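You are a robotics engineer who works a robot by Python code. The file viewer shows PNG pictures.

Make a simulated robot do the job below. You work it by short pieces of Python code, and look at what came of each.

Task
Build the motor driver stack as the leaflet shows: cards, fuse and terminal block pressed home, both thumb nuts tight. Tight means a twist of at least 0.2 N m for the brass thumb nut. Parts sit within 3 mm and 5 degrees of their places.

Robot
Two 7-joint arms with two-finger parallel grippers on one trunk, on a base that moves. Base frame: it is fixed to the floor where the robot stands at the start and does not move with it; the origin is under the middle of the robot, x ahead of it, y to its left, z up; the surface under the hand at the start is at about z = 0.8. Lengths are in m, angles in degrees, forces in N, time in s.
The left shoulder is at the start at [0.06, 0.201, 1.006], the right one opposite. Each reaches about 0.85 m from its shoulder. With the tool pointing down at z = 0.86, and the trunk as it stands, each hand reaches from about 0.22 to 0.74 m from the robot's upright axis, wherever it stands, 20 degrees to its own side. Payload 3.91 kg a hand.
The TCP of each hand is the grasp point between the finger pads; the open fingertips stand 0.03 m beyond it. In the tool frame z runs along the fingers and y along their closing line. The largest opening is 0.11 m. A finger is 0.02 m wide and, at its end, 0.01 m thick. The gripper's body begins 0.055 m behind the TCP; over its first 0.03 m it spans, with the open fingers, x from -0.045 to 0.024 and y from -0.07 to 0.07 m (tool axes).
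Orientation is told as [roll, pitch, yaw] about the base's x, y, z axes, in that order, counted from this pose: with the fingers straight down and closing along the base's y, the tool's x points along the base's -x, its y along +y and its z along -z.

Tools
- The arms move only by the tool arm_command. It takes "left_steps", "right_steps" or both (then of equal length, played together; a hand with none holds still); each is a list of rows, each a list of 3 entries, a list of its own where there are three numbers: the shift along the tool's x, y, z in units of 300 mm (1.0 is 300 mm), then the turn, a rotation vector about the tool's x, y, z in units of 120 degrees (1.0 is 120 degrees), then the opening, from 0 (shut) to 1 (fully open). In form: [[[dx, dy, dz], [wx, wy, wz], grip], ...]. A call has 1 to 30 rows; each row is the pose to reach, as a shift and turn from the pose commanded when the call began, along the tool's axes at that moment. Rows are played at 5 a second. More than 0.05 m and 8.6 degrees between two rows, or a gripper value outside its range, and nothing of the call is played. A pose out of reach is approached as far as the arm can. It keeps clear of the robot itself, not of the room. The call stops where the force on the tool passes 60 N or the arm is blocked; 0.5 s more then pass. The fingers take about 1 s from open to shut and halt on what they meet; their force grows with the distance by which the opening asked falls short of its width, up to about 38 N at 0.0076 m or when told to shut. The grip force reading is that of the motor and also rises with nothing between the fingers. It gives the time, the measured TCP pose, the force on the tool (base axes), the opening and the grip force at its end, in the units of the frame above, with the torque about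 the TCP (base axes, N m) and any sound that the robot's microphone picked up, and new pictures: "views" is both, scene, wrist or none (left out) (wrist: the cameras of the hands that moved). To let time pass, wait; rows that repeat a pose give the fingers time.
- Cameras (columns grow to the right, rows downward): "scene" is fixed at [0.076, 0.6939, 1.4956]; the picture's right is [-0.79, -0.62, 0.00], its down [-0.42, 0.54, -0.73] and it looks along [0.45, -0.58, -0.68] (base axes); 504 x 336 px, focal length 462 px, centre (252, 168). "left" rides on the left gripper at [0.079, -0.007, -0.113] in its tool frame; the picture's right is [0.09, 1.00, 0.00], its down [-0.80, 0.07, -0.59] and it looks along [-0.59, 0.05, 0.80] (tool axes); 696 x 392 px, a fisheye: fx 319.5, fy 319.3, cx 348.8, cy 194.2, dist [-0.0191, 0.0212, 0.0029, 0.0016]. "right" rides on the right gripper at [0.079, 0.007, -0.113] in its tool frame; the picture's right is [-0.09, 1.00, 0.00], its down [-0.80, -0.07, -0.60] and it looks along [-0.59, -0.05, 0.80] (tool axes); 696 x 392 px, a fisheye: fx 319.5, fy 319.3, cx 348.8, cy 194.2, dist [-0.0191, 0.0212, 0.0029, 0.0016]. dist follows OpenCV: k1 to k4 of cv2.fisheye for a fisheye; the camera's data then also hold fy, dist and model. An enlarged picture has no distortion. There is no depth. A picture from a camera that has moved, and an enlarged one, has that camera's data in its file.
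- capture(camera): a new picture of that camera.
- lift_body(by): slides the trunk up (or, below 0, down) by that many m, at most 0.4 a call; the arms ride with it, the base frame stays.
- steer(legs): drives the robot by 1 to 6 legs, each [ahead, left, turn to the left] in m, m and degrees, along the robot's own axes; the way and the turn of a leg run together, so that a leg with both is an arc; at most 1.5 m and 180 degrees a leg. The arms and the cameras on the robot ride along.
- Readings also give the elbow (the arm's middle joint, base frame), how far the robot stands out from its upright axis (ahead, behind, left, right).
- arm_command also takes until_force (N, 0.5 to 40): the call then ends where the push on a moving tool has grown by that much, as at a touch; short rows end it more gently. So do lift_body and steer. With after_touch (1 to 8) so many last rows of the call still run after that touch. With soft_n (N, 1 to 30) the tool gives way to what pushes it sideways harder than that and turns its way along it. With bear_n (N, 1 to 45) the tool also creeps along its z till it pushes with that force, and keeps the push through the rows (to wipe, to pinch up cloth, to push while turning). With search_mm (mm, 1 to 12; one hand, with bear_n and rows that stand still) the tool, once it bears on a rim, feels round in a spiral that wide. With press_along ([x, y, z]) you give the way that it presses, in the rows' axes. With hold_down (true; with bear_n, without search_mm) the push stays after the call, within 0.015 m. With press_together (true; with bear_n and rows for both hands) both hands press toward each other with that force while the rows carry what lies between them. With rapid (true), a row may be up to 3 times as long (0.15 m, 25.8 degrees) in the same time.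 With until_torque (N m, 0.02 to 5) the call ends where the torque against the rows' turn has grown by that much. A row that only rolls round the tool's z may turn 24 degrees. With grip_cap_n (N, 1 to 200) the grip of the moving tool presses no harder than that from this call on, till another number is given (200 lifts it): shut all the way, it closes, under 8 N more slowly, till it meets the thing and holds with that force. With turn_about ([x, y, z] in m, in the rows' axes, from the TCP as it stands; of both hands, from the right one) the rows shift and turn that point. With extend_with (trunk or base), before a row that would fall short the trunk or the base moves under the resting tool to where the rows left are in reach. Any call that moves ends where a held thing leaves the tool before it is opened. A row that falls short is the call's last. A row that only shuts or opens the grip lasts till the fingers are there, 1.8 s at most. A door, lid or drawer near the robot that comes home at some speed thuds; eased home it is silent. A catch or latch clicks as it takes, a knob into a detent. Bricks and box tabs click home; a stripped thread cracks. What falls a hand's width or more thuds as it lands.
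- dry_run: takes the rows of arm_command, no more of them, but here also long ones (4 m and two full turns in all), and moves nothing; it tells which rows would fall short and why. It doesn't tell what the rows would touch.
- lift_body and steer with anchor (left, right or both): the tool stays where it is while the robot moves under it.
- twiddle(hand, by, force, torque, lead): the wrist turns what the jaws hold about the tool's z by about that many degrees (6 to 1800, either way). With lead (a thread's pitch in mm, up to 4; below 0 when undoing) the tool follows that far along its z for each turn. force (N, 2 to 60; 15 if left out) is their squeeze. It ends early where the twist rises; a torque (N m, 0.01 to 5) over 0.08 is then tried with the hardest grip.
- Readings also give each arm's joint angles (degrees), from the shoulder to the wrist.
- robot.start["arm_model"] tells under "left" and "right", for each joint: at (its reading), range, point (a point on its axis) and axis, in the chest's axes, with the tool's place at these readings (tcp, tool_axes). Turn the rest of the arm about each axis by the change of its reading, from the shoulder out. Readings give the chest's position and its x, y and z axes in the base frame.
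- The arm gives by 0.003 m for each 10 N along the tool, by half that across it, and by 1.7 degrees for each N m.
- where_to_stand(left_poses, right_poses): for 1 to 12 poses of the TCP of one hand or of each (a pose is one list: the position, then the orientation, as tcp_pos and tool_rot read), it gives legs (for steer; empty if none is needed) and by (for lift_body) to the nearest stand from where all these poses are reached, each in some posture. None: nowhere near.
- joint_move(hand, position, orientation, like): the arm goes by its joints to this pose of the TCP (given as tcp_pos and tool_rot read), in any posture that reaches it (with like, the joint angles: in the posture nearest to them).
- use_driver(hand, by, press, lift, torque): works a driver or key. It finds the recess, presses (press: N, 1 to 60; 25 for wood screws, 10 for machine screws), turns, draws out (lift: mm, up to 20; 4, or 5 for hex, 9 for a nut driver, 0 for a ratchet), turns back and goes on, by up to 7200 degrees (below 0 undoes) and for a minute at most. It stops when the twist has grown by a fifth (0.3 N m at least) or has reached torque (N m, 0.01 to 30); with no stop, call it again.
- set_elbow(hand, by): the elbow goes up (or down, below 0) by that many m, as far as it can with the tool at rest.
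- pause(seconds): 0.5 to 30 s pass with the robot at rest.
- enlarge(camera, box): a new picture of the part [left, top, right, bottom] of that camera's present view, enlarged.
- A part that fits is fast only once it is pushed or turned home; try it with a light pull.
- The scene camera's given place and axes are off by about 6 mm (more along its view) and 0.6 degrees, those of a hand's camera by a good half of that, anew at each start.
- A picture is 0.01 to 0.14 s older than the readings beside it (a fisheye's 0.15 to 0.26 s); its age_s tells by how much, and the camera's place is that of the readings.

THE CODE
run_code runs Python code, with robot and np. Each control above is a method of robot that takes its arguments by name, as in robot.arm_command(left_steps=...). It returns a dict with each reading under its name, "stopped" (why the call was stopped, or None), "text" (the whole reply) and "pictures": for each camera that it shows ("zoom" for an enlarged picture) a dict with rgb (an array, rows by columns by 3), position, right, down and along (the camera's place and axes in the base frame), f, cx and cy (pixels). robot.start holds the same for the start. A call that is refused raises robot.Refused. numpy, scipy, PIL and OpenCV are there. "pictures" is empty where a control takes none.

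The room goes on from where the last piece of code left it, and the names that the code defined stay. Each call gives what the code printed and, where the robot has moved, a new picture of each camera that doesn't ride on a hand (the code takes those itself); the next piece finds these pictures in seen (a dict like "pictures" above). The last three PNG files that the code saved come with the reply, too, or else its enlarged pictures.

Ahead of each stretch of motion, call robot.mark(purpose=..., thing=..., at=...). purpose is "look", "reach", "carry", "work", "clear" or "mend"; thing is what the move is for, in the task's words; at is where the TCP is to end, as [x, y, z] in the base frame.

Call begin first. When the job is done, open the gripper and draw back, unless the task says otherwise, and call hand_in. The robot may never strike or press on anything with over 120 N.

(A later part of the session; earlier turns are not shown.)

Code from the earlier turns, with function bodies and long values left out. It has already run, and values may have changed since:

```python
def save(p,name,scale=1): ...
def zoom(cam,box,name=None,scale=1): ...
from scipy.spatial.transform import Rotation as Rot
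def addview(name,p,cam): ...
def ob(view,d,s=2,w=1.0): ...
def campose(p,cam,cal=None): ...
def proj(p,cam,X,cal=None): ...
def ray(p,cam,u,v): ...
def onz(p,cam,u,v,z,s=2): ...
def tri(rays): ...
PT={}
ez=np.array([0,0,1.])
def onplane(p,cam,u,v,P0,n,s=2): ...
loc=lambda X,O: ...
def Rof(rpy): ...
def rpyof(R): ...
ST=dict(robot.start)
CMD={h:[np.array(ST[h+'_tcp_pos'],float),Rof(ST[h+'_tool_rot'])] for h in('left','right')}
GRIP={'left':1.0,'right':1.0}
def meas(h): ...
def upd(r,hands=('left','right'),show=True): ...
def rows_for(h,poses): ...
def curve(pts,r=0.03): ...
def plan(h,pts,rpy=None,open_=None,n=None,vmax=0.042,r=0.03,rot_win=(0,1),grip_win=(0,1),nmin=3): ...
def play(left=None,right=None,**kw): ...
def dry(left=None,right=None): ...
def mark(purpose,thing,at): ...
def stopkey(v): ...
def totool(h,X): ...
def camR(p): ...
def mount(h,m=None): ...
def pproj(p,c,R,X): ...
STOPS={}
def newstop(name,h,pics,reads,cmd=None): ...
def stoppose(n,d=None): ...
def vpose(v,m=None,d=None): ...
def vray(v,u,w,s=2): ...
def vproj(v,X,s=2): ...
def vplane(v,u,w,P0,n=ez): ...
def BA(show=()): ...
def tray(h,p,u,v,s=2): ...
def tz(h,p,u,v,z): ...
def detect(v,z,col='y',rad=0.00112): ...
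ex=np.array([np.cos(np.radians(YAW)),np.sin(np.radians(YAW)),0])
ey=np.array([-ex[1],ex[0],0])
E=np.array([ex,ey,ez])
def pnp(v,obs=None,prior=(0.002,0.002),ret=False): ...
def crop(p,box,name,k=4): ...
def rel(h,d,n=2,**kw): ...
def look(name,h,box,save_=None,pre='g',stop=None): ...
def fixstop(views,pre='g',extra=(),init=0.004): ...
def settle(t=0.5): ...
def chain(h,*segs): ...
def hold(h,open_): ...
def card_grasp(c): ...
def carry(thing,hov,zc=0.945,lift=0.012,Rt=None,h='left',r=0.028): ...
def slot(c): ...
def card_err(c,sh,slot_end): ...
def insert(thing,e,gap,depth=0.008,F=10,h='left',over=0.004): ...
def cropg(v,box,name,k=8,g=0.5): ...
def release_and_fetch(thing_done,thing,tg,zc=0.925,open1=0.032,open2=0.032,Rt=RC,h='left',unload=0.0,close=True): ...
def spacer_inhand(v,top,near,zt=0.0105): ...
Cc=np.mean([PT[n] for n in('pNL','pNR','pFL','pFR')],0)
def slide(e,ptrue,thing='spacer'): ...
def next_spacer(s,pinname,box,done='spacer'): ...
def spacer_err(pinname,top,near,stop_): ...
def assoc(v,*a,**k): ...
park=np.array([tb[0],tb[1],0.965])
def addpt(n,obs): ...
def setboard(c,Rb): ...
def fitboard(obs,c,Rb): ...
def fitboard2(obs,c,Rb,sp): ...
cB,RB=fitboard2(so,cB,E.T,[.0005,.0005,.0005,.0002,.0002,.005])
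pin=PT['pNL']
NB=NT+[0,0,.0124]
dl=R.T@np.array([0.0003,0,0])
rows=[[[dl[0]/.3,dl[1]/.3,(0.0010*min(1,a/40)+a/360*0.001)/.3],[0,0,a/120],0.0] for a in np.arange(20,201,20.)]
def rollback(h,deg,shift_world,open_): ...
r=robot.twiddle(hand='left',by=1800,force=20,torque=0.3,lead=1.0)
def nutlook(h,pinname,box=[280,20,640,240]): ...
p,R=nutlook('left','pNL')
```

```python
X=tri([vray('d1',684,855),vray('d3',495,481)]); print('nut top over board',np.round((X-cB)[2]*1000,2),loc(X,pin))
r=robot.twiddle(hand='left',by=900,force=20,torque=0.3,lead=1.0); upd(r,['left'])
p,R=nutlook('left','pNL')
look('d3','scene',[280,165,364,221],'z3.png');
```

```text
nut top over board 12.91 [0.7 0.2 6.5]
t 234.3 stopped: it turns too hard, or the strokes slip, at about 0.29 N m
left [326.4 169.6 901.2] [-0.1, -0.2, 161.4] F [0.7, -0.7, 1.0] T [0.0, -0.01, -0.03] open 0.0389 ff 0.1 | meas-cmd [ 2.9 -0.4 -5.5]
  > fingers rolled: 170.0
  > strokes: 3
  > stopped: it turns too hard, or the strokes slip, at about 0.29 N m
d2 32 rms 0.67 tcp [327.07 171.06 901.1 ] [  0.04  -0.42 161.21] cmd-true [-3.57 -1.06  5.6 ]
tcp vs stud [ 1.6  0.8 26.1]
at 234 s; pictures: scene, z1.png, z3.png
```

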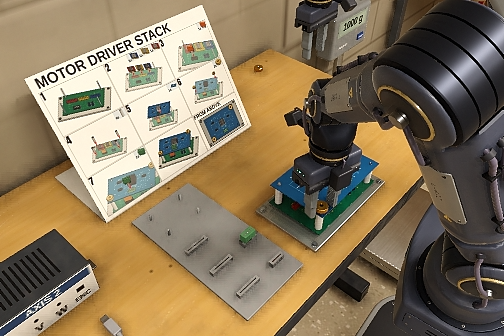

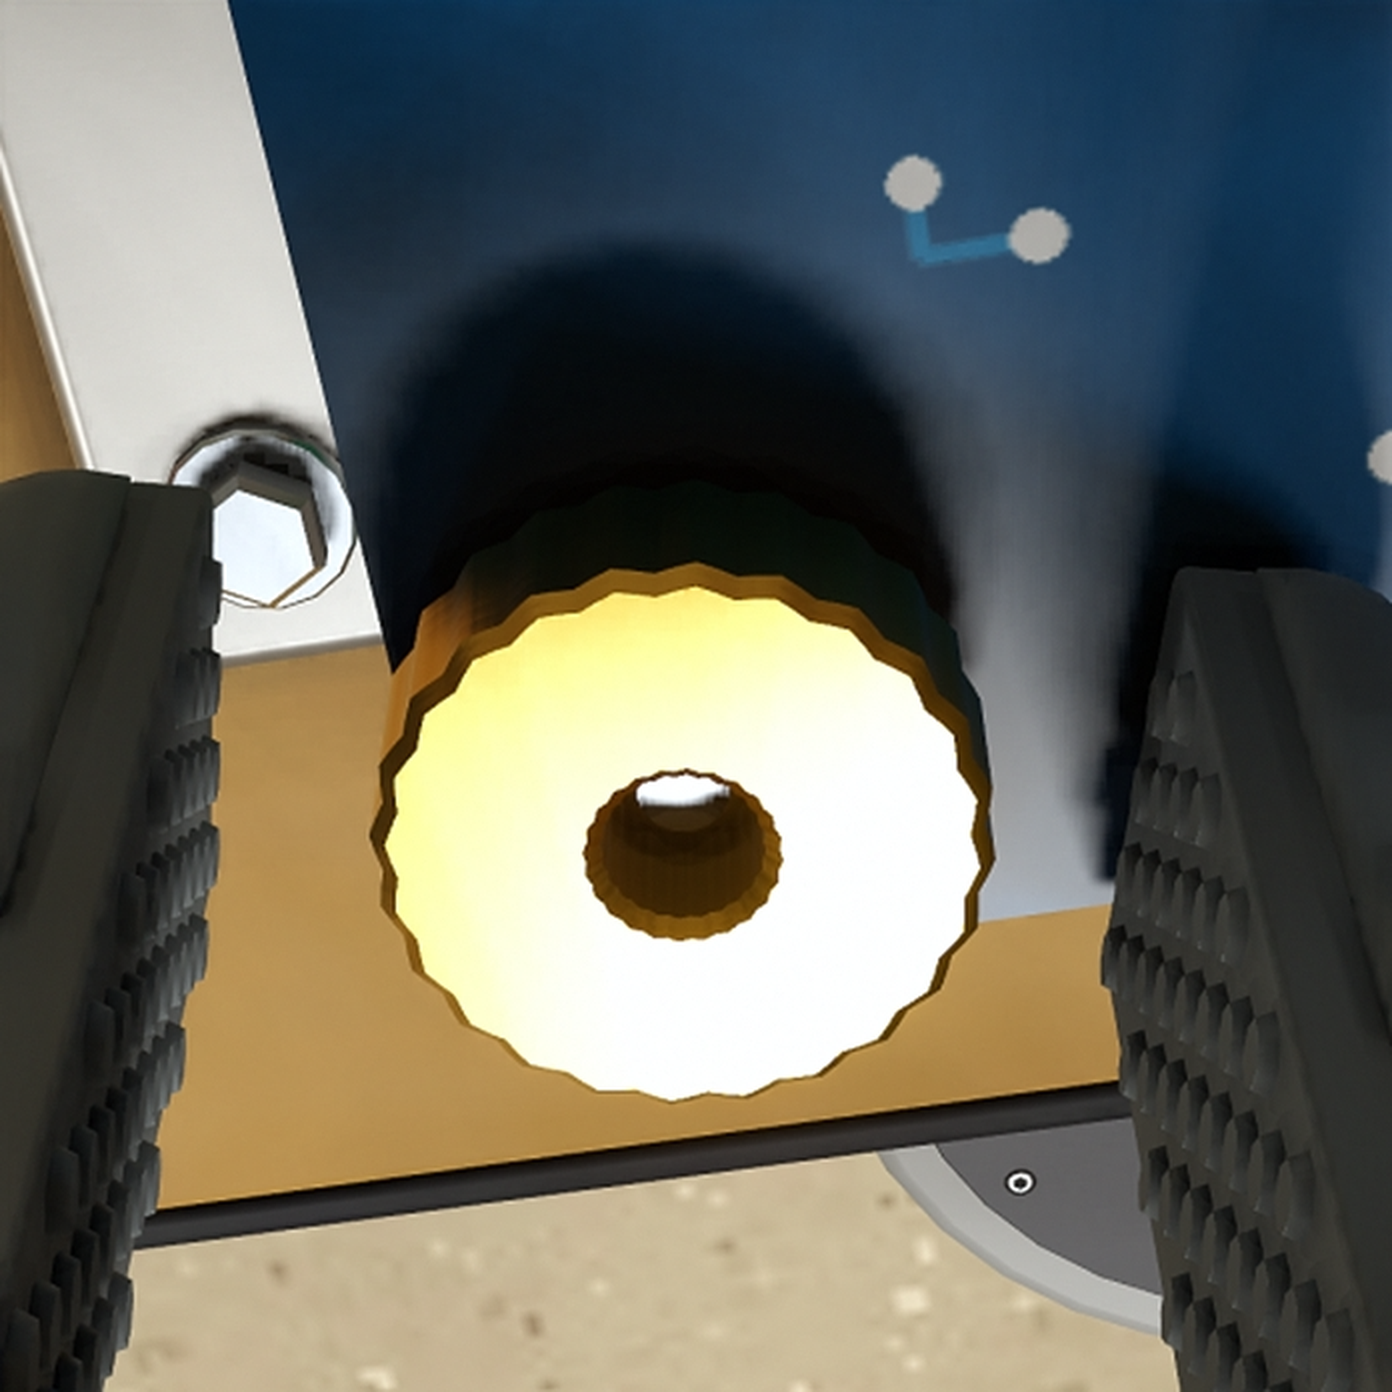

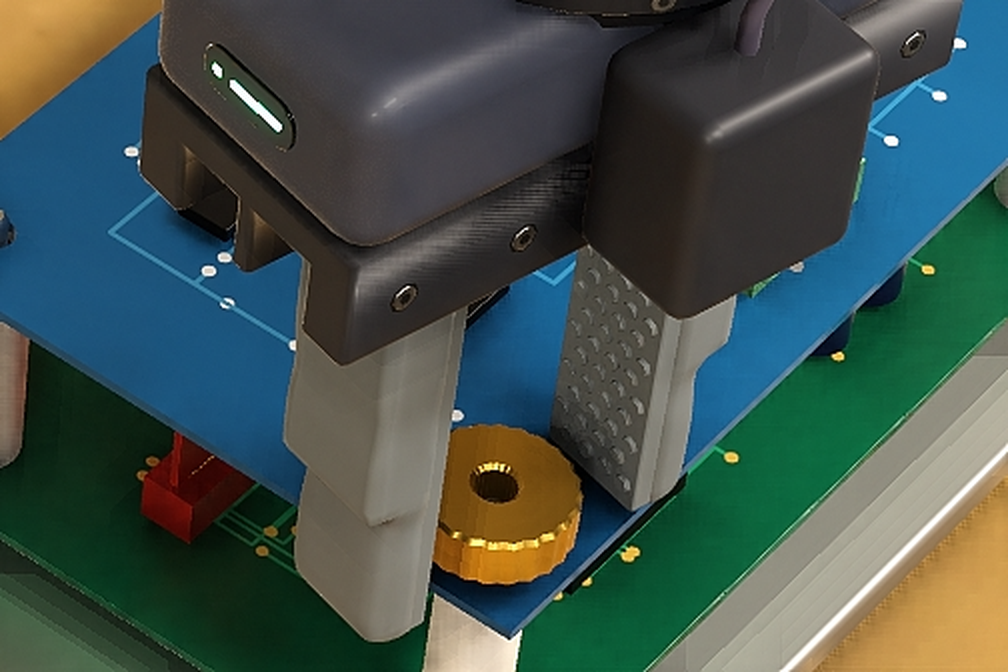

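```python
Lw=robot.capture(camera='left')['pictures']['left']; save(Lw,'z1.png',2)
look('s9','scene',[300,130,504,336],'z2.png')
e0,e1=vplane('f3',0,243,0.80),vplane('f3',1390,66,0.80); print('table edge (old view)',e0,e1)
print(vplane('zr3',0,237,.8),vplane('zr3',1390,213,.8),vplane('zr3',0,217,.8))
n2=PT['nut2']
for poses in ([[n2[0],n2[1],0.8325,0,0,0],[n2[0],n2[1],0.87,0,0,0]],):
    print(robot.where_to_stand(right_poses=[[float(a) for a in q] for q in poses])['text'])
CMD['right']=list(meas('right'))
dry(right=[(np.array([n2[0],n2[1],0.8325]),Rof([0,0,-4]),0.4)])
```

```text
table edge (old view) [ 0.23705078 -0.06169467  0.8       ] [0.26156763 0.2656483  0.8       ]
[0.25208095 0.15337375 0.8       ] [0.27508973 0.46381783 0.8       ] [0.24869766 0.15254855 0.8       ]
legs: [[0.225, 0.075, 0.0]]
by: -0.1
right hand would fall short: row 1 (row 1: joint 4 at its end (1 is at the shoulder); short by 0.089 m and 0.0 degrees; no clear posture reaches the last pose from here; it does with the base 0.2 m ahead and 0.0 to the left; with extend_with the robot looks for a place from which the rows are in reach)
at 234 s; pictures: scene, z1.png, z2.png
```

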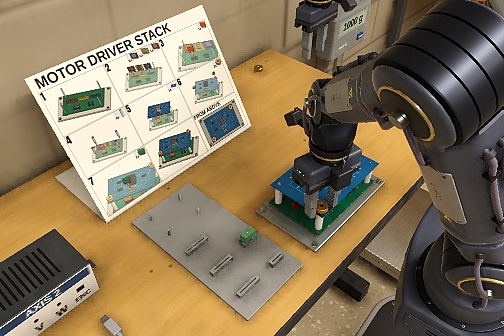

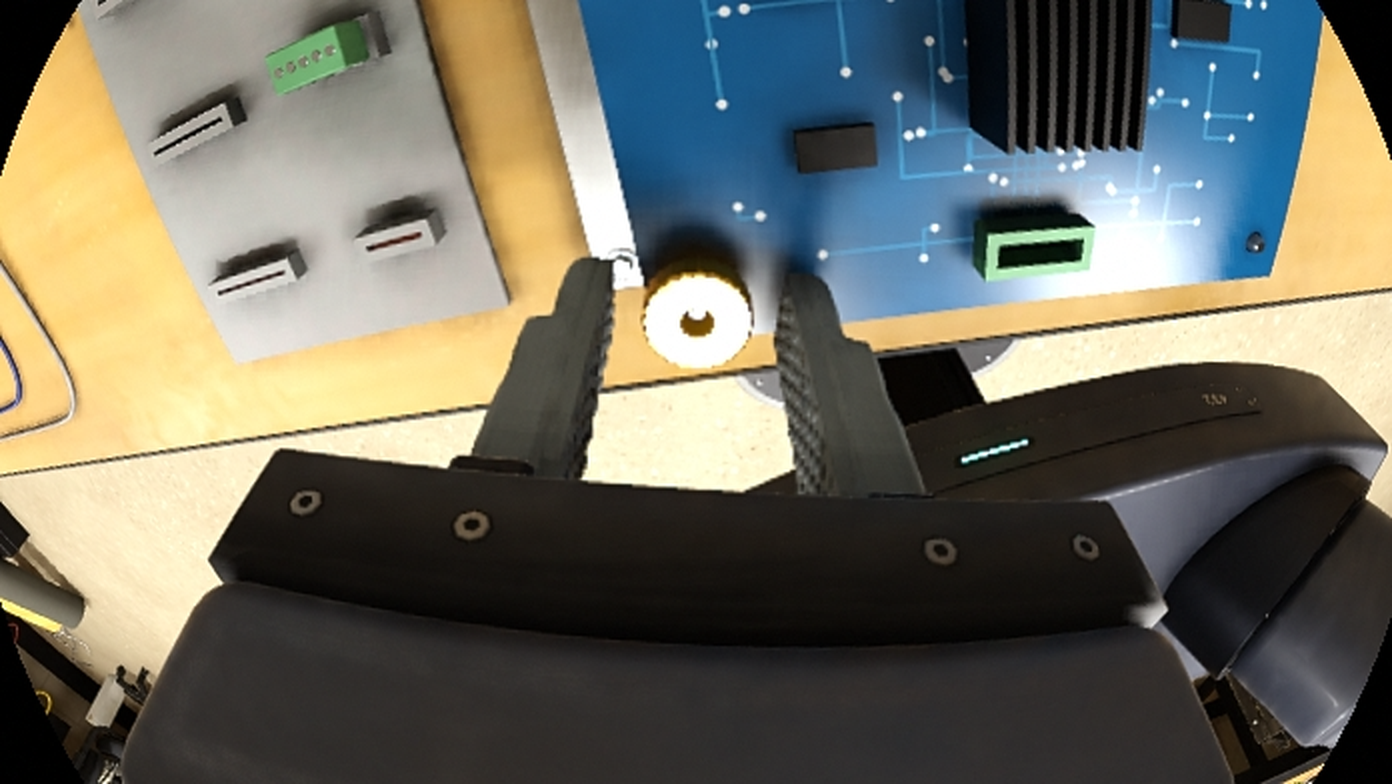

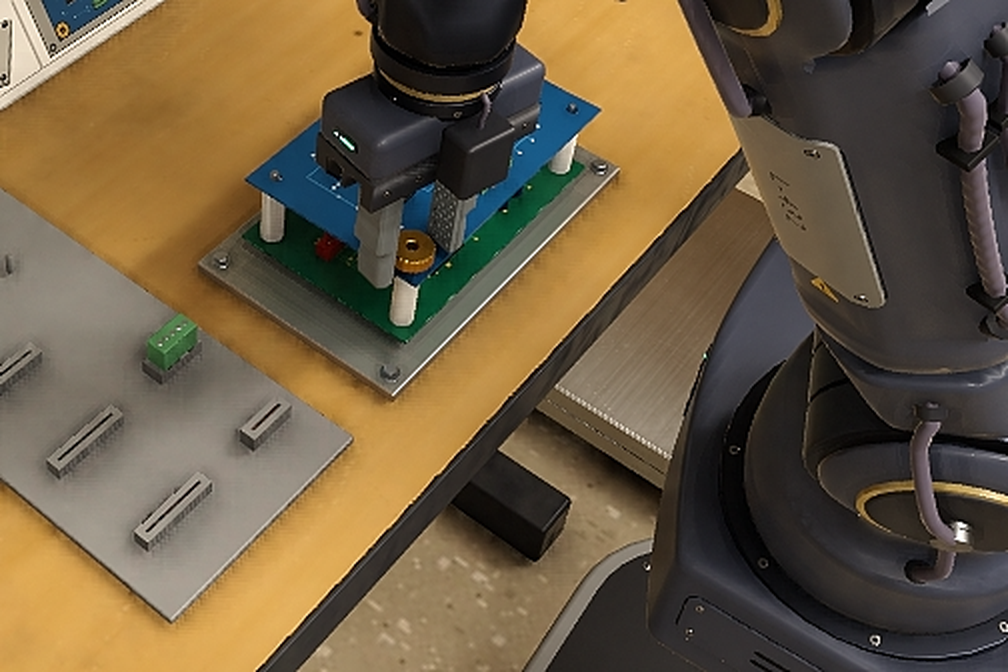

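```python
RT=Rof([0,-30,-4])
def tilt_tcp(nut_xy,zbottom): # TCP for a nut whose bottom is at zbottom
    return np.array([nut_xy[0],nut_xy[1],zbottom+0.0068])+ex*0.004-RT[:,2]*0.03
tg2=tilt_tcp(n2,0.800); st2=tilt_tcp(PT['pFR'],0.878); print(tg2,st2)
dry(right=[(tg2+ez*0.03,RT,0.4),(tg2,RT,0.4),(tg2+ez*0.05,RT,0.4),(st2+ez*0.04,RT,0.4),(st2,RT,0.4)])
dry(right=plan('right',[tg2+ez*0.025],RT,0.044))
```

```text
[ 0.76794686 -0.23598829  0.83278076] [ 0.39995955 -0.00533828  0.91078076]
every row is in reach
every row is in reach
at 234 s; pictures: scene
```

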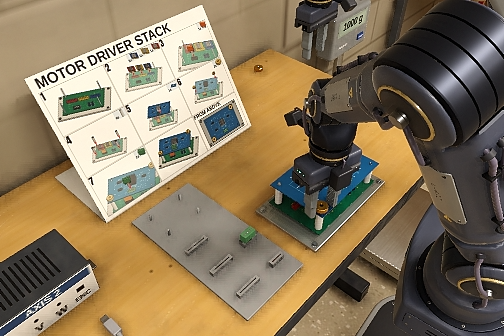

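```python
CMD['left']=[np.array([0.3262,0.1704,0.9011]),Rof([0,-0.1,161.3])]; GRIP['left']=0.039/0.11
p=CMD['left'][0]; mark('clear','brass thumb nut',park)
play(left=plan('left',[[p[0],p[1],0.95],park],Rof([0,0,-94]),0.032,r=0.025,rot_win=(.12,1),grip_win=(.4,1)))
mark('reach','brass thumb nut',tg2)
play(right=plan('right',[tg2+ez*0.06-ex*0.01,tg2+ez*0.024],RT,0.044,r=0.03,rot_win=(0,.8))); settle()
look('n1','right',[290,80,410,200],'z1.png')
look('n2s','scene',[215,35,299,91],'z2.png');
```

```text
t 238.5 stopped: None
left [417.6 269.6 965.9] [-0.4, 0.0, -93.7] F [0.3, -0.7, 0.1] T [-0.04, -0.03, 0.0] open 0.032 ff 0.1 | meas-cmd [0.6 0.5 0.9]
  > left joints allow a turn about the tool's z of: [100.0, -260.0]
t 240.3 stopped: None
right [ 768.4 -234.5  856.6] [0.0, -29.9, -3.7] F [0.7, 0.5, 0.0] T [-0.05, -0.01, 0.0] open 0.0443 ff 0.0 | meas-cmd [ 0.5  1.5 -0.2]
  > right joints allow a turn about the tool's z of: [180.0, -190.0]
at 241 s; pictures: scene, z1.png, z2.png
```

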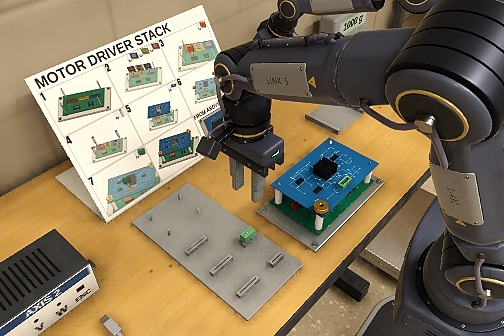

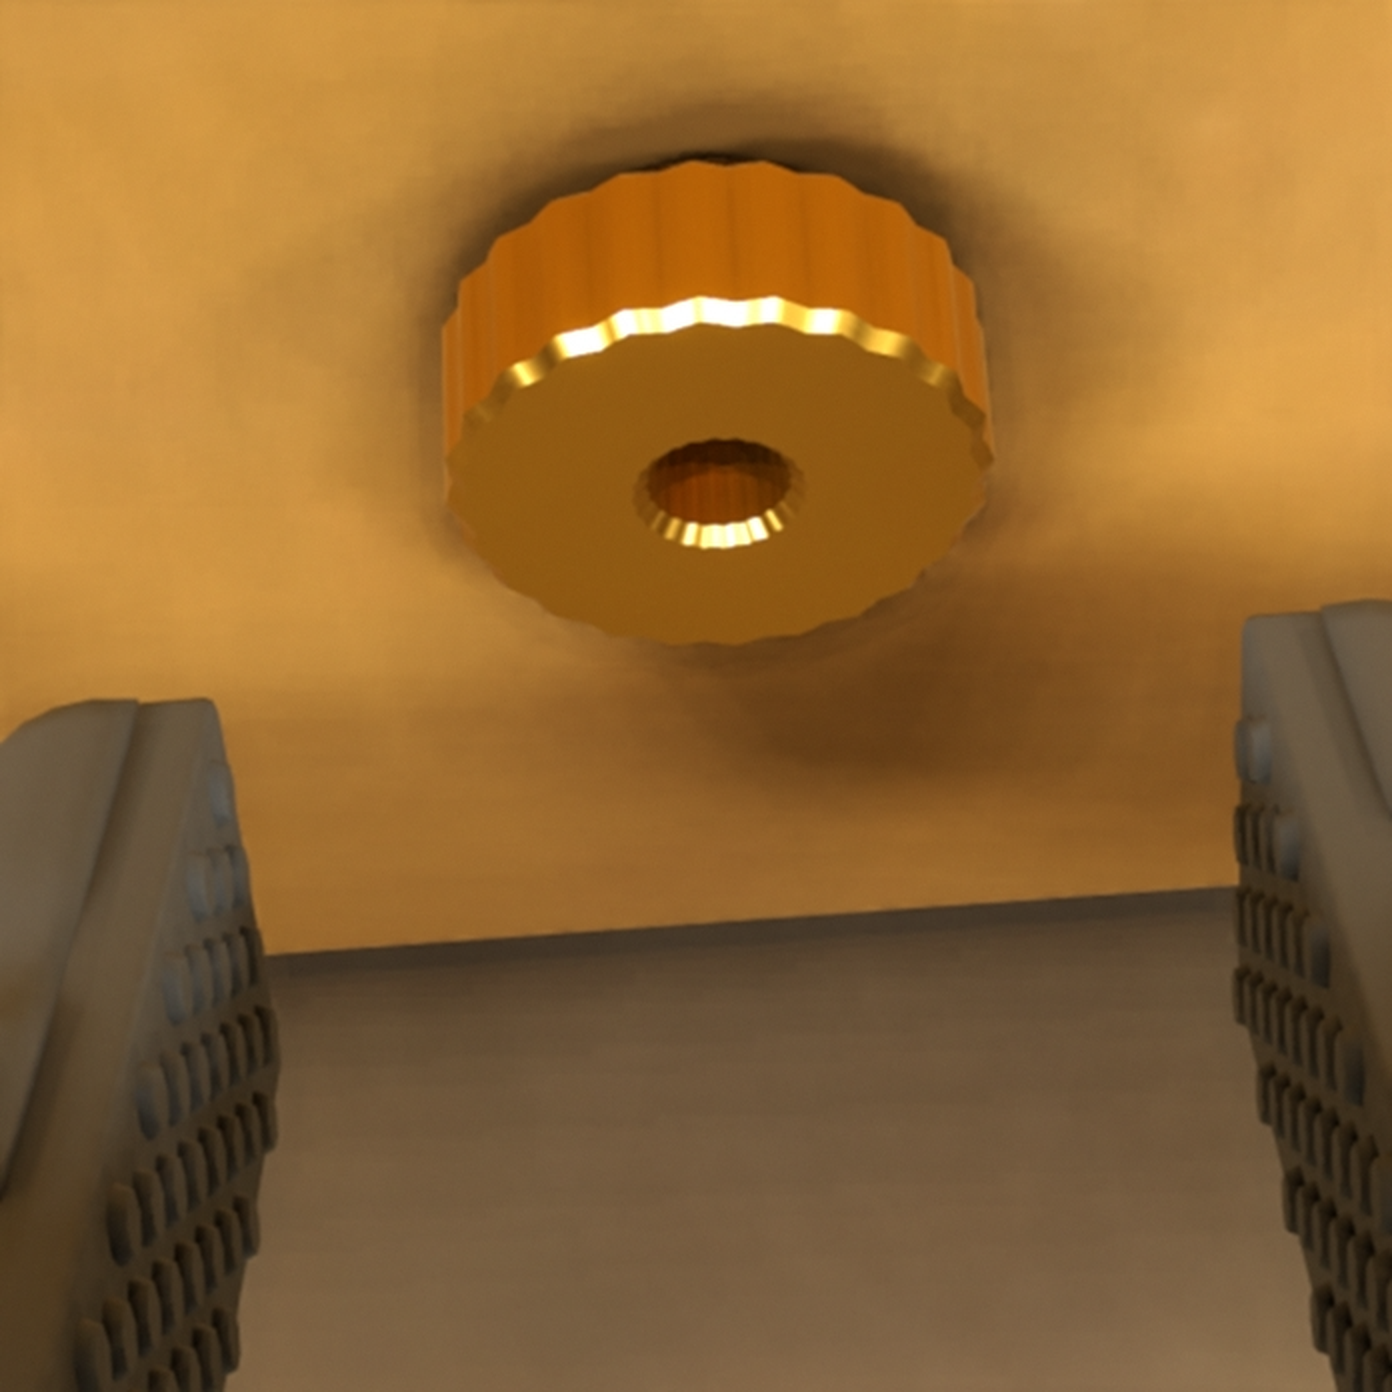

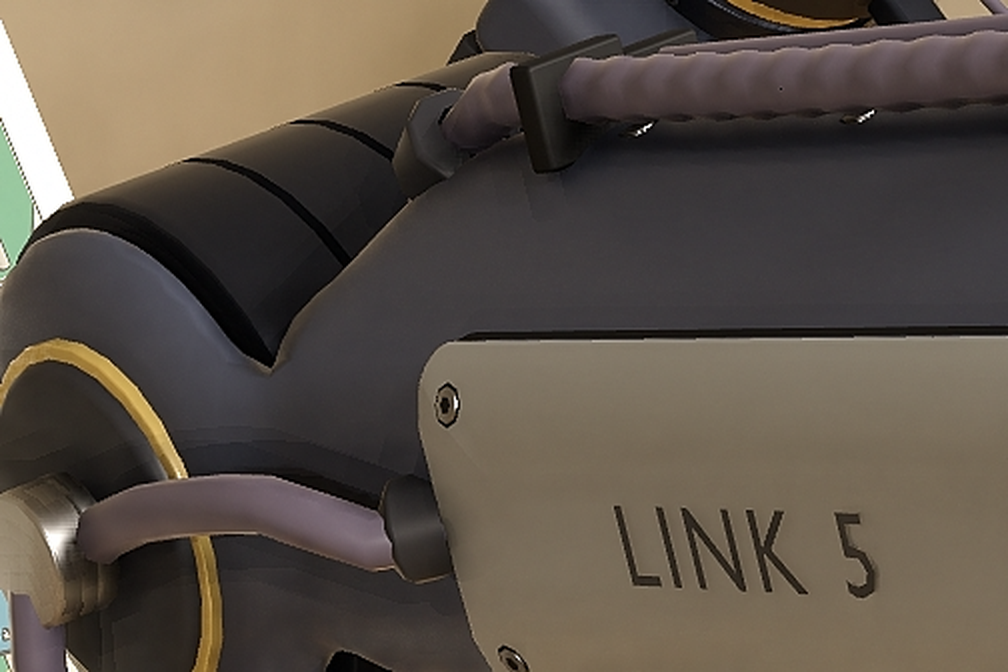

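```python
p,R=stoppose('n1'); print(np.round(p*1000,1),np.round(rpyof(R),2))
for z in (0.8114,0.8124,0.8134):
    X=vplane('n1',720,494,z); print(z,'nut-tcp',loc(X,p),'dia',np.round(1000*np.linalg.norm(vplane('n1',444,497,z-.0008)-vplane('n1',994,462,z-.0008)),2))
print('wanted',loc(n2,tg2))
```

```text
[ 768.5 -235.3  856.4] [  0.13 -30.    -3.9 ]
0.8114 nut-tcp [ 13.5   0.2 -45. ] dia 26.56
0.8124 nut-tcp [ 12.2   0.2 -44. ] dia 26.31
0.8134 nut-tcp [ 10.9   0.2 -43. ] dia 26.06
wanted [ 11.    0.  -20.3]
at 241 s; pictures: none, as the robot has not moved
```

```python
q=CMD['right'][0]+ey*0.0002+ex*0.0003-ez*0.0228
mark('reach','brass thumb nut',q)
ps=chain('right',lambda:plan('right',[q],None,0.036,n=4),lambda:hold('right',0))
play(right=ps); settle(); print(ST['right_mean force'])
look('n1','right',[290,80,410,200],'z1.png'); RG=(stoppose('n1')[1],meas('right')[1]); print(rpyof(RG[0]),rpyof(RG[1]))
```

```text
t 242.5 stopped: None
right [ 768.6 -235.6  833.9] [0.0, -29.6, -3.7] F [0.5, -0.2, -1.3] T [0.05, -0.02, 0.02] open 0.0244 ff 37.9 | meas-cmd [ 0.3  0.2 -0.1]
  > right joints allow a turn about the tool's z of: [180.0, -190.0]
[-0.25, 0.51, -0.45]
[  0.09383753 -29.8406667   -3.77556002] [  0.  -29.6  -3.7]
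at 243 s; pictures: scene, z1.png
```

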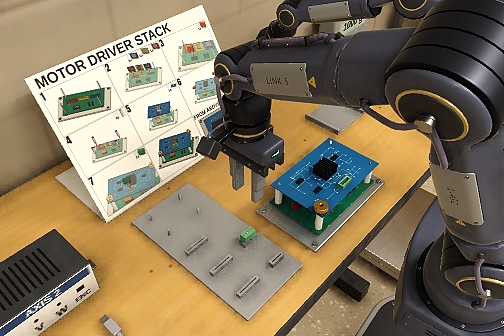

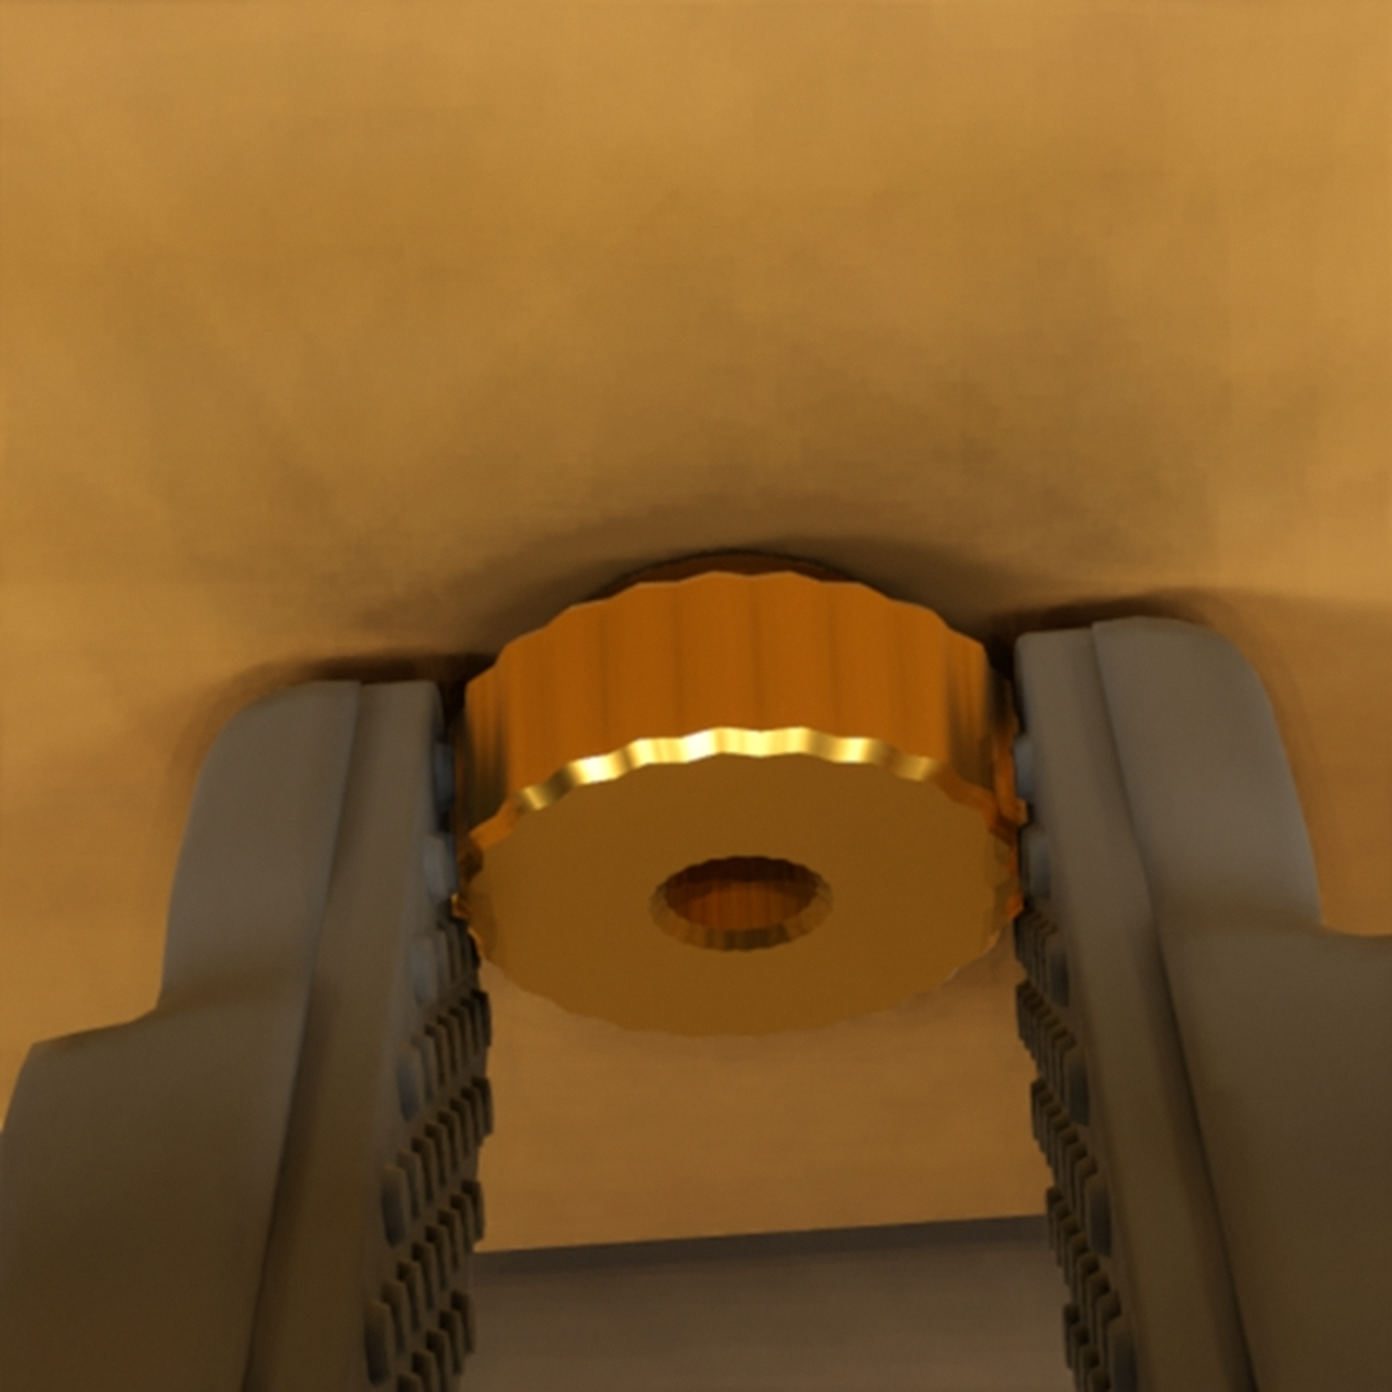

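```python
pG,RGm=stoppose('n1')
Xn=vplane('n1',741,903,pG[2]-0.0205); print(loc(Xn,pG))
NT2=RGm.T@(Xn-pG); AX2=RGm.T@ez
hov=PT['pFR']+ez*(0.0124+0.004)-(Xn-pG)
carry('brass thumb nut',hov,zc=0.955,h='right',r=0.04,lift=0.01)
look('n1','right',[290,80,410,200],'z1.png'); look('n3','right',[300,0,640,220],'z2.png',stop='n1'); p,R=fixstop(['n1','n3'],'u')
look('d3','scene',[288,110,372,166],'z3.png');
```

```text
[ 10.4   0.1 -20.5]
t 248.0 stopped: None
right [401.7  -4.8 912.1] [0.1, -29.8, -3.8] F [0.7, 0.1, 0.3] T [-0.01, -0.02, -0.02] open 0.0244 ff 37.8 | meas-cmd [ 1.1  0.6 -0.2]
  > right joints allow a turn about the tool's z of: [140.0, -270.0]
n1 39 rms 0.61 tcp [401.26  -4.96 912.43] [  0.1  -29.64  -3.94] cmd-true [-0.71 -0.49 -0.17]
at 249 s; pictures: scene, z1.png, z2.png, z3.png
```

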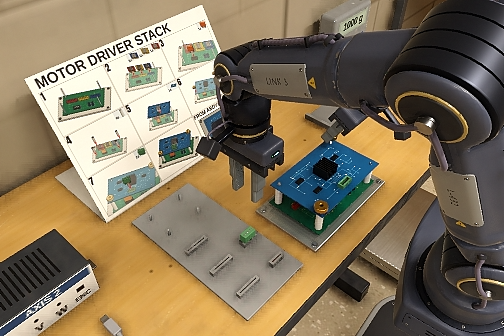

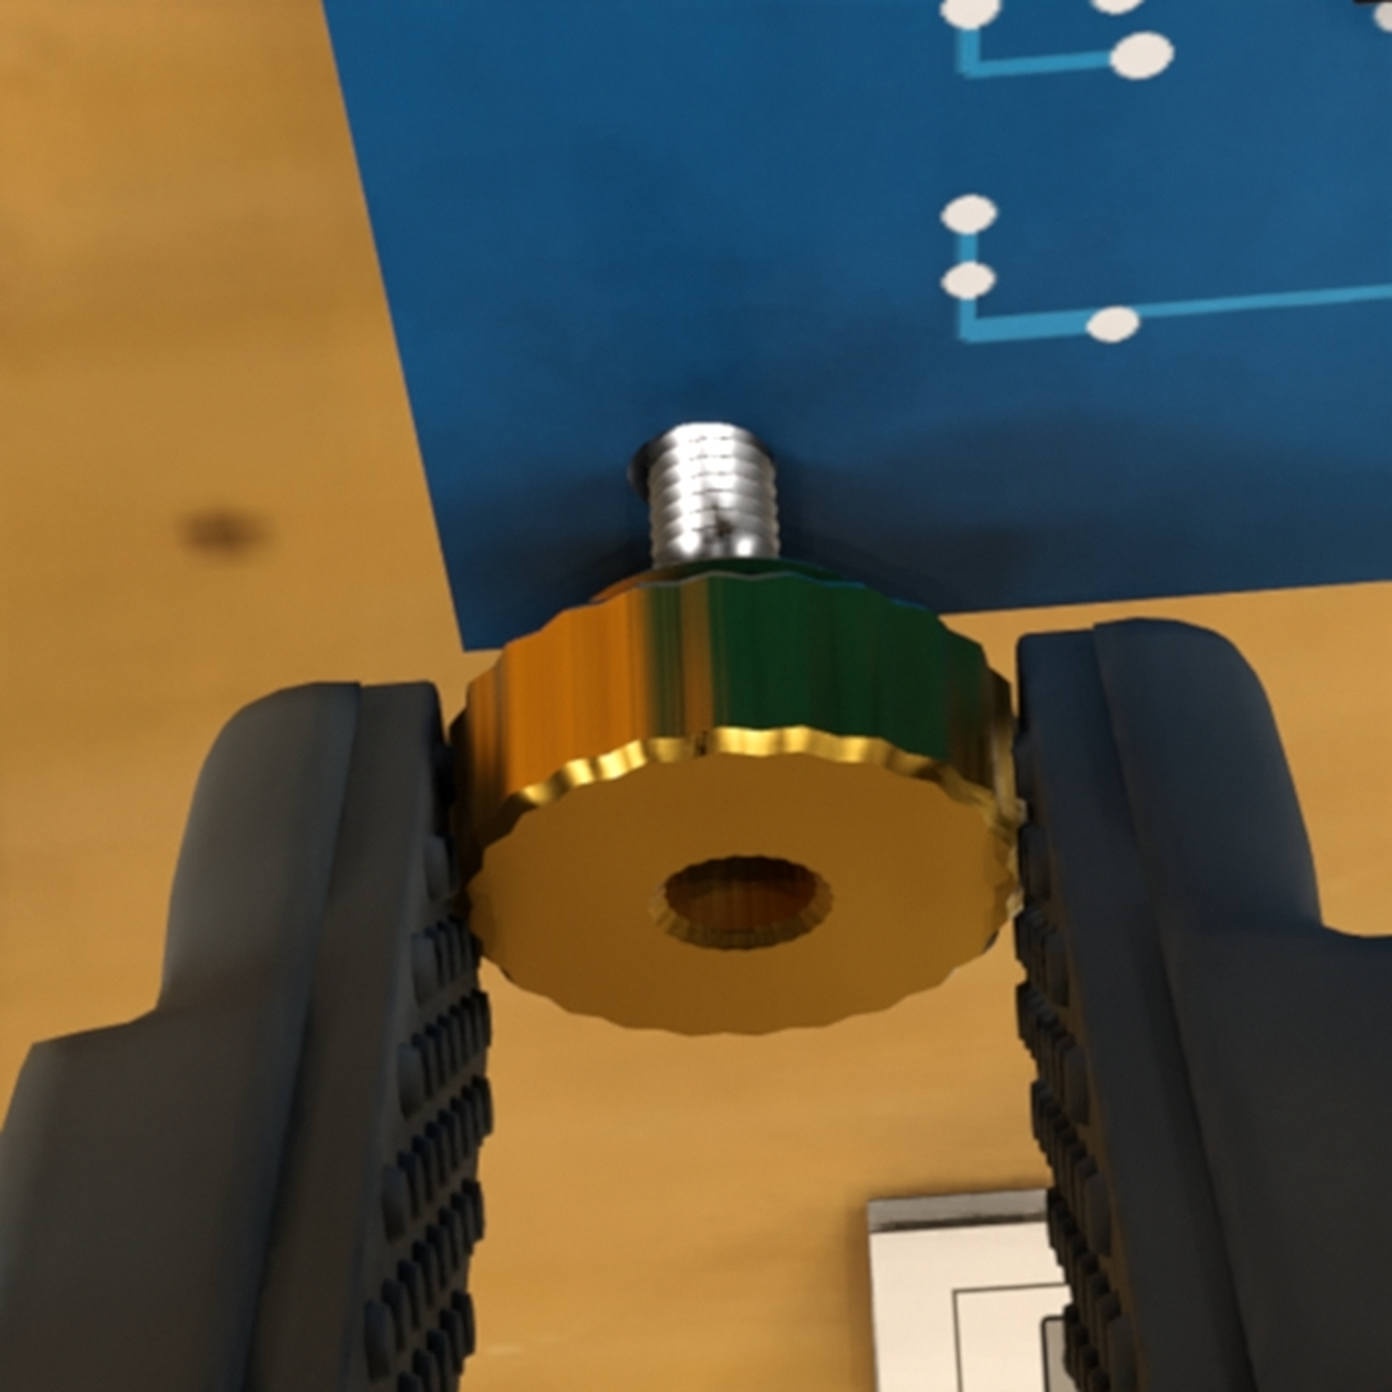

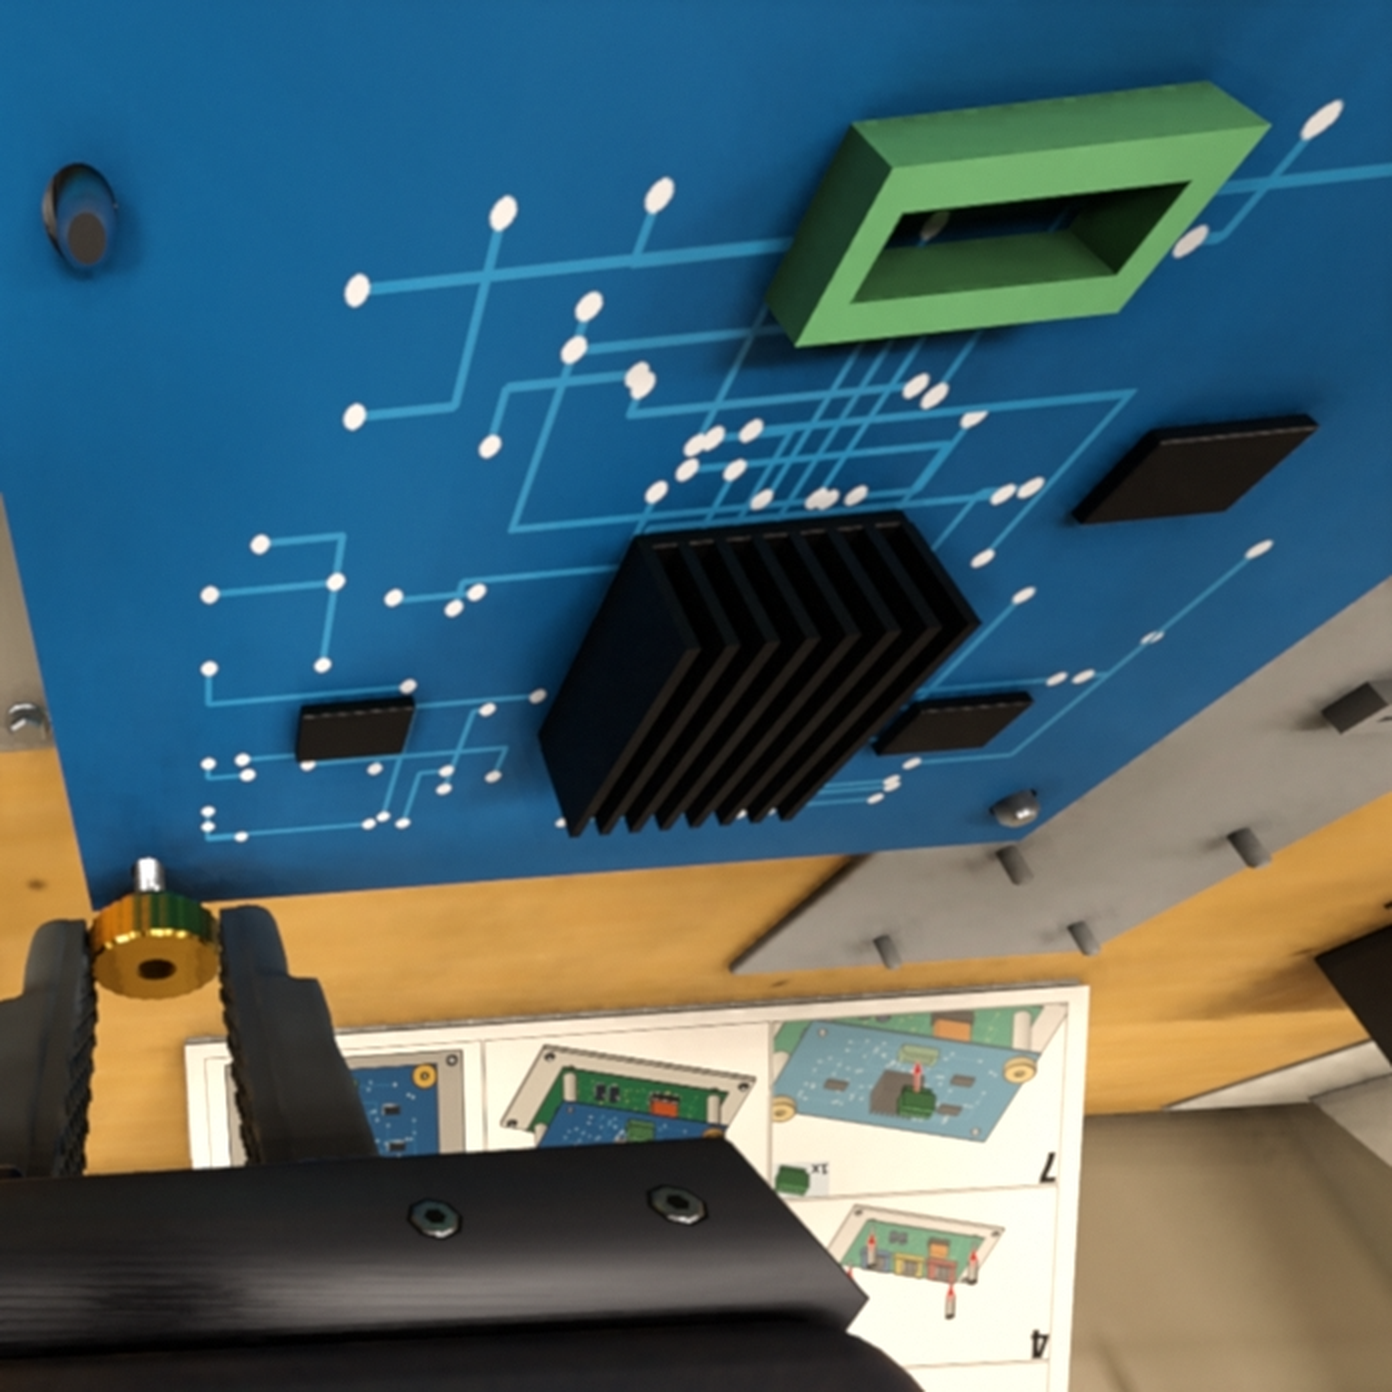

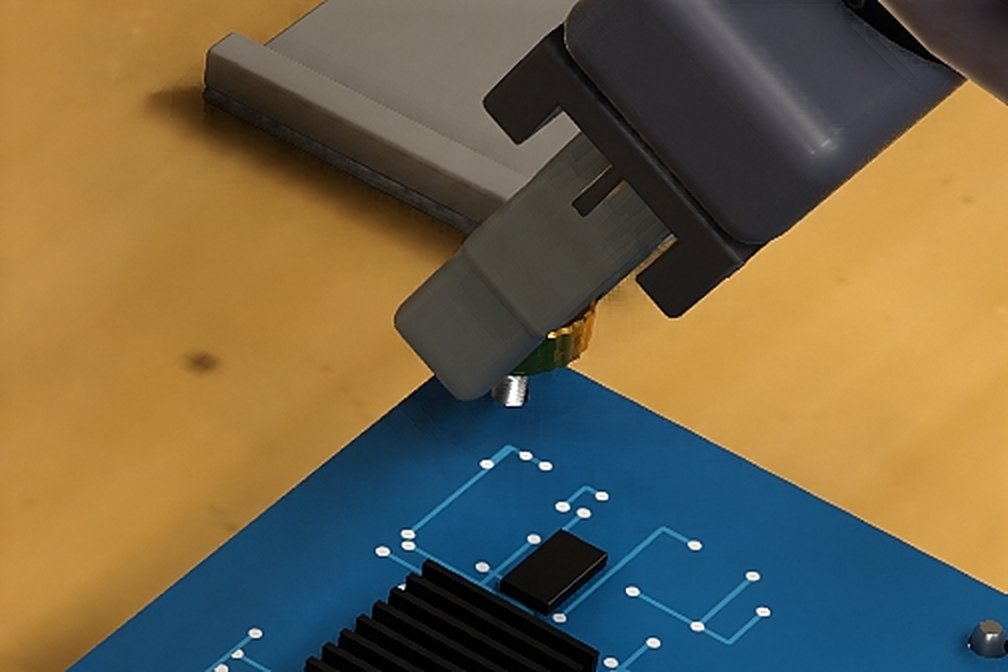

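```python
look('d6','scene',[262,135,392,222],'tmp.png'); so=assoc('d6','u')
cB,RB=fitboard2(so,cB,RB,[.001,.001,.00005,.0002,.0002,.01]); setboard(cB,RB); print(loc(cB,Cc),np.round(Rot.from_matrix(E@RB).as_rotvec(degrees=True),2),pnp('d6',so))
STOPS['n1']['d']=np.zeros(6); p,R=fixstop(['n1','n3'],'u',extra=[('n3','pNR',87,238)])
pin=PT['pFR']; print('stud axis seen',loc(vplane('n1',715,520,pin,ex),pin),vproj('n1',pin*[1,1,0]+ez*cB[2]),'scene stud',vproj('d3',pin*[1,1,0]+ez*cB[2]))
th=np.linspace(0,2*np.pi,200)
for dz in (0.0195,0.0205,0.0215):
    X=vplane('n1',741,903,p[2]-dz)
    ring=vproj('d3',X-ez*0.005+0.0129*(np.outer(np.cos(th),ex)+np.outer(np.sin(th),ey))); rb=vproj('d3',X-ez*0.0092+0.0129*(np.outer(np.cos(th),ex)+np.outer(np.sin(th),ey)))
    print(dz,loc(X,pin),'right edge',ring[ring[:,0].argmax()],'bottom',rb[rb[:,1].argmax()])
cropg('d3',[440,280,640,440],'z1.png',10,.7)
```

```text
[-0.2 -0.6 -5.1] [-0.03 -0.    0.05] (40, array([-0.  ,  0.01]), array([0.09, 0.18]))
n1 40 rms 1.12 tcp [401.16  -5.26 912.49] [  0.07 -29.65  -3.75] cmd-true [-0.61 -0.19 -0.23]
stud axis seen [-0.   0.  -3.9] [[711.21078424 470.56859718]] scene stud [[509.68791861 395.46836492]]
0.0195 [-1.2  0.3 17.6] right edge [602.38851238 320.99055825] bottom [534.2635374  379.16270602]
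0.0205 [ 0.5  0.2 16.6] right edge [593.80843854 319.85037591] bottom [525.74244115 379.38073007]
0.0215 [ 2.1  0.2 15.6] right edge [585.25630873 320.15962968] bottom [517.24816848 379.5980678 ]
at 249 s; pictures: tmp.png, z1.png
```

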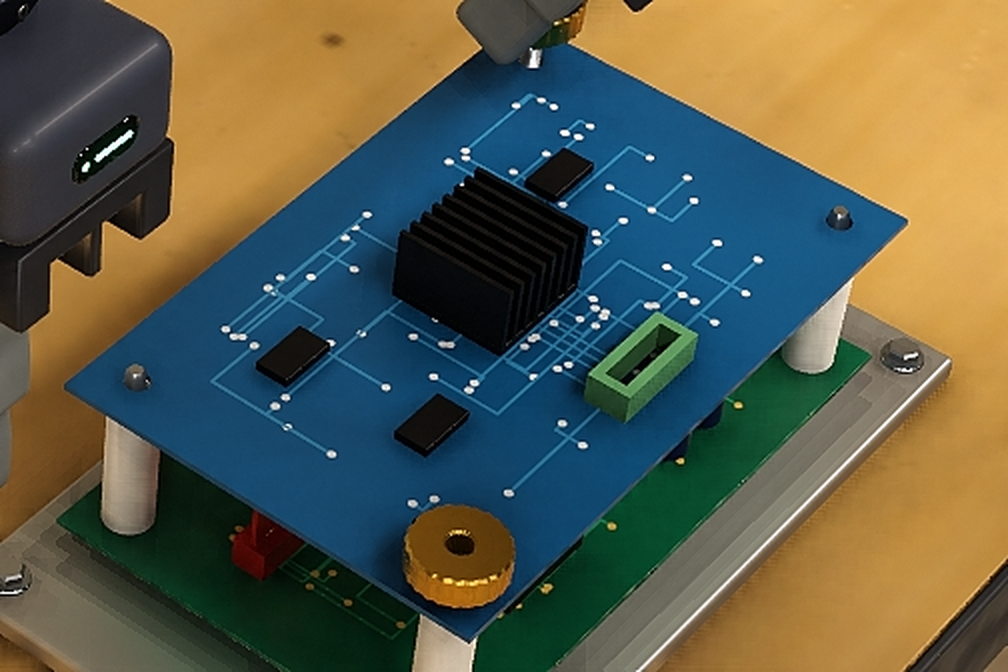

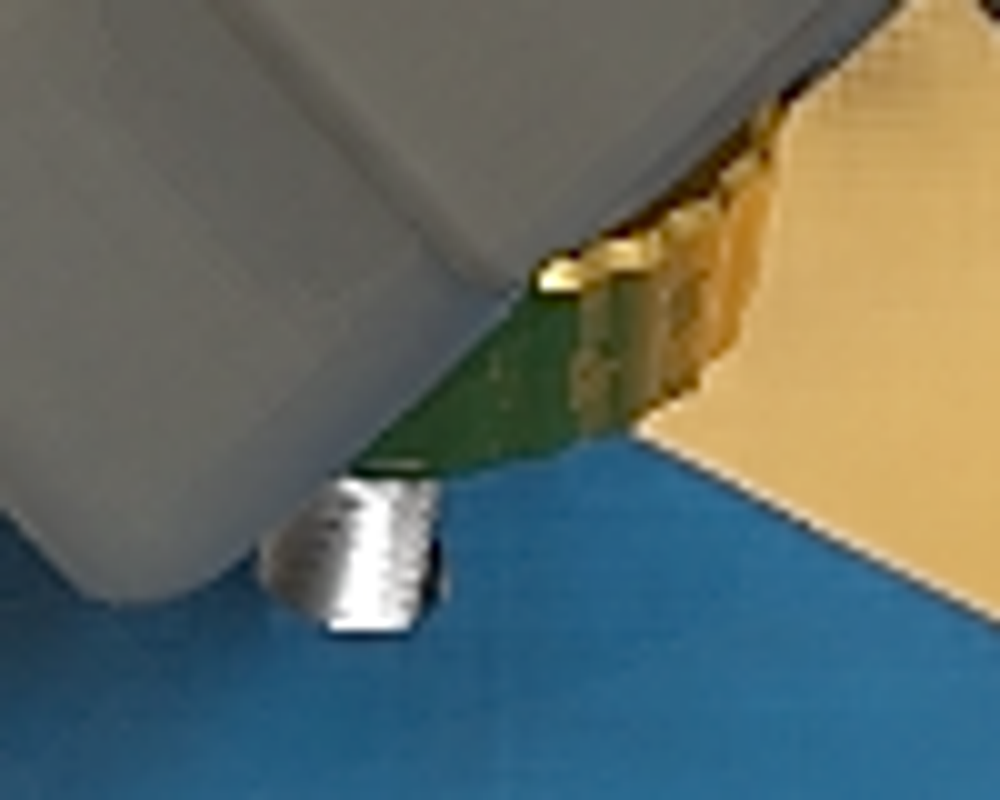

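```python
NT2=R.T@(vplane('n1',741,903,p[2]-0.0205)-p)
p0,Rc=CMD['right']; q=p0-ex*0.0005-ey*0.0002
mark('carry','brass thumb nut',q-ez*0.0063)
play(right=[(q-ez*d,Rc,0.0) for d in (0.001,0.0025,0.004,0.0055,0.007,0.0085,0.0095)],until_force=3); settle(); print(ST['right_mean force'])
look('n1','right',[290,80,410,200],'z1.png'); look('n3','right',[300,0,640,220],stop='n1'); p,R=fixstop(['n1','n3'],'u')
print('nut top vs stud top',loc(p+R@NT2,pin))
```

```text
t 250.3 stopped: stopped in row 6 (right hand): the force on the tool changed by as much as was asked; the commanded pose now lies on the row's line, as far along as the tool got
right [401.1  -5.6 905.7] [0.0, -29.6, -3.7] F [0.1, 0.4, -1.9] T [-0.04, 0.01, -0.04] open 0.0244 ff 37.6 | meas-cmd [0. 0. 0.]
  > right joints allow a turn about the tool's z of: [150.0, -270.0]
  > stopped in row 6 (right hand): the force on the tool changed by as much as was asked; the commanded pose now lies on the row's line, as far along as the tool got
[-0.56, -0.59, -1.04]
n1 40 rms 0.45 tcp [401.    -5.49 905.47] [ -0.03 -29.62  -3.74] cmd-true [ 0.1  -0.11  0.23]
nut top vs stud top [ 0.3 -0.1  9.6]
at 251 s; pictures: scene, z1.png
```

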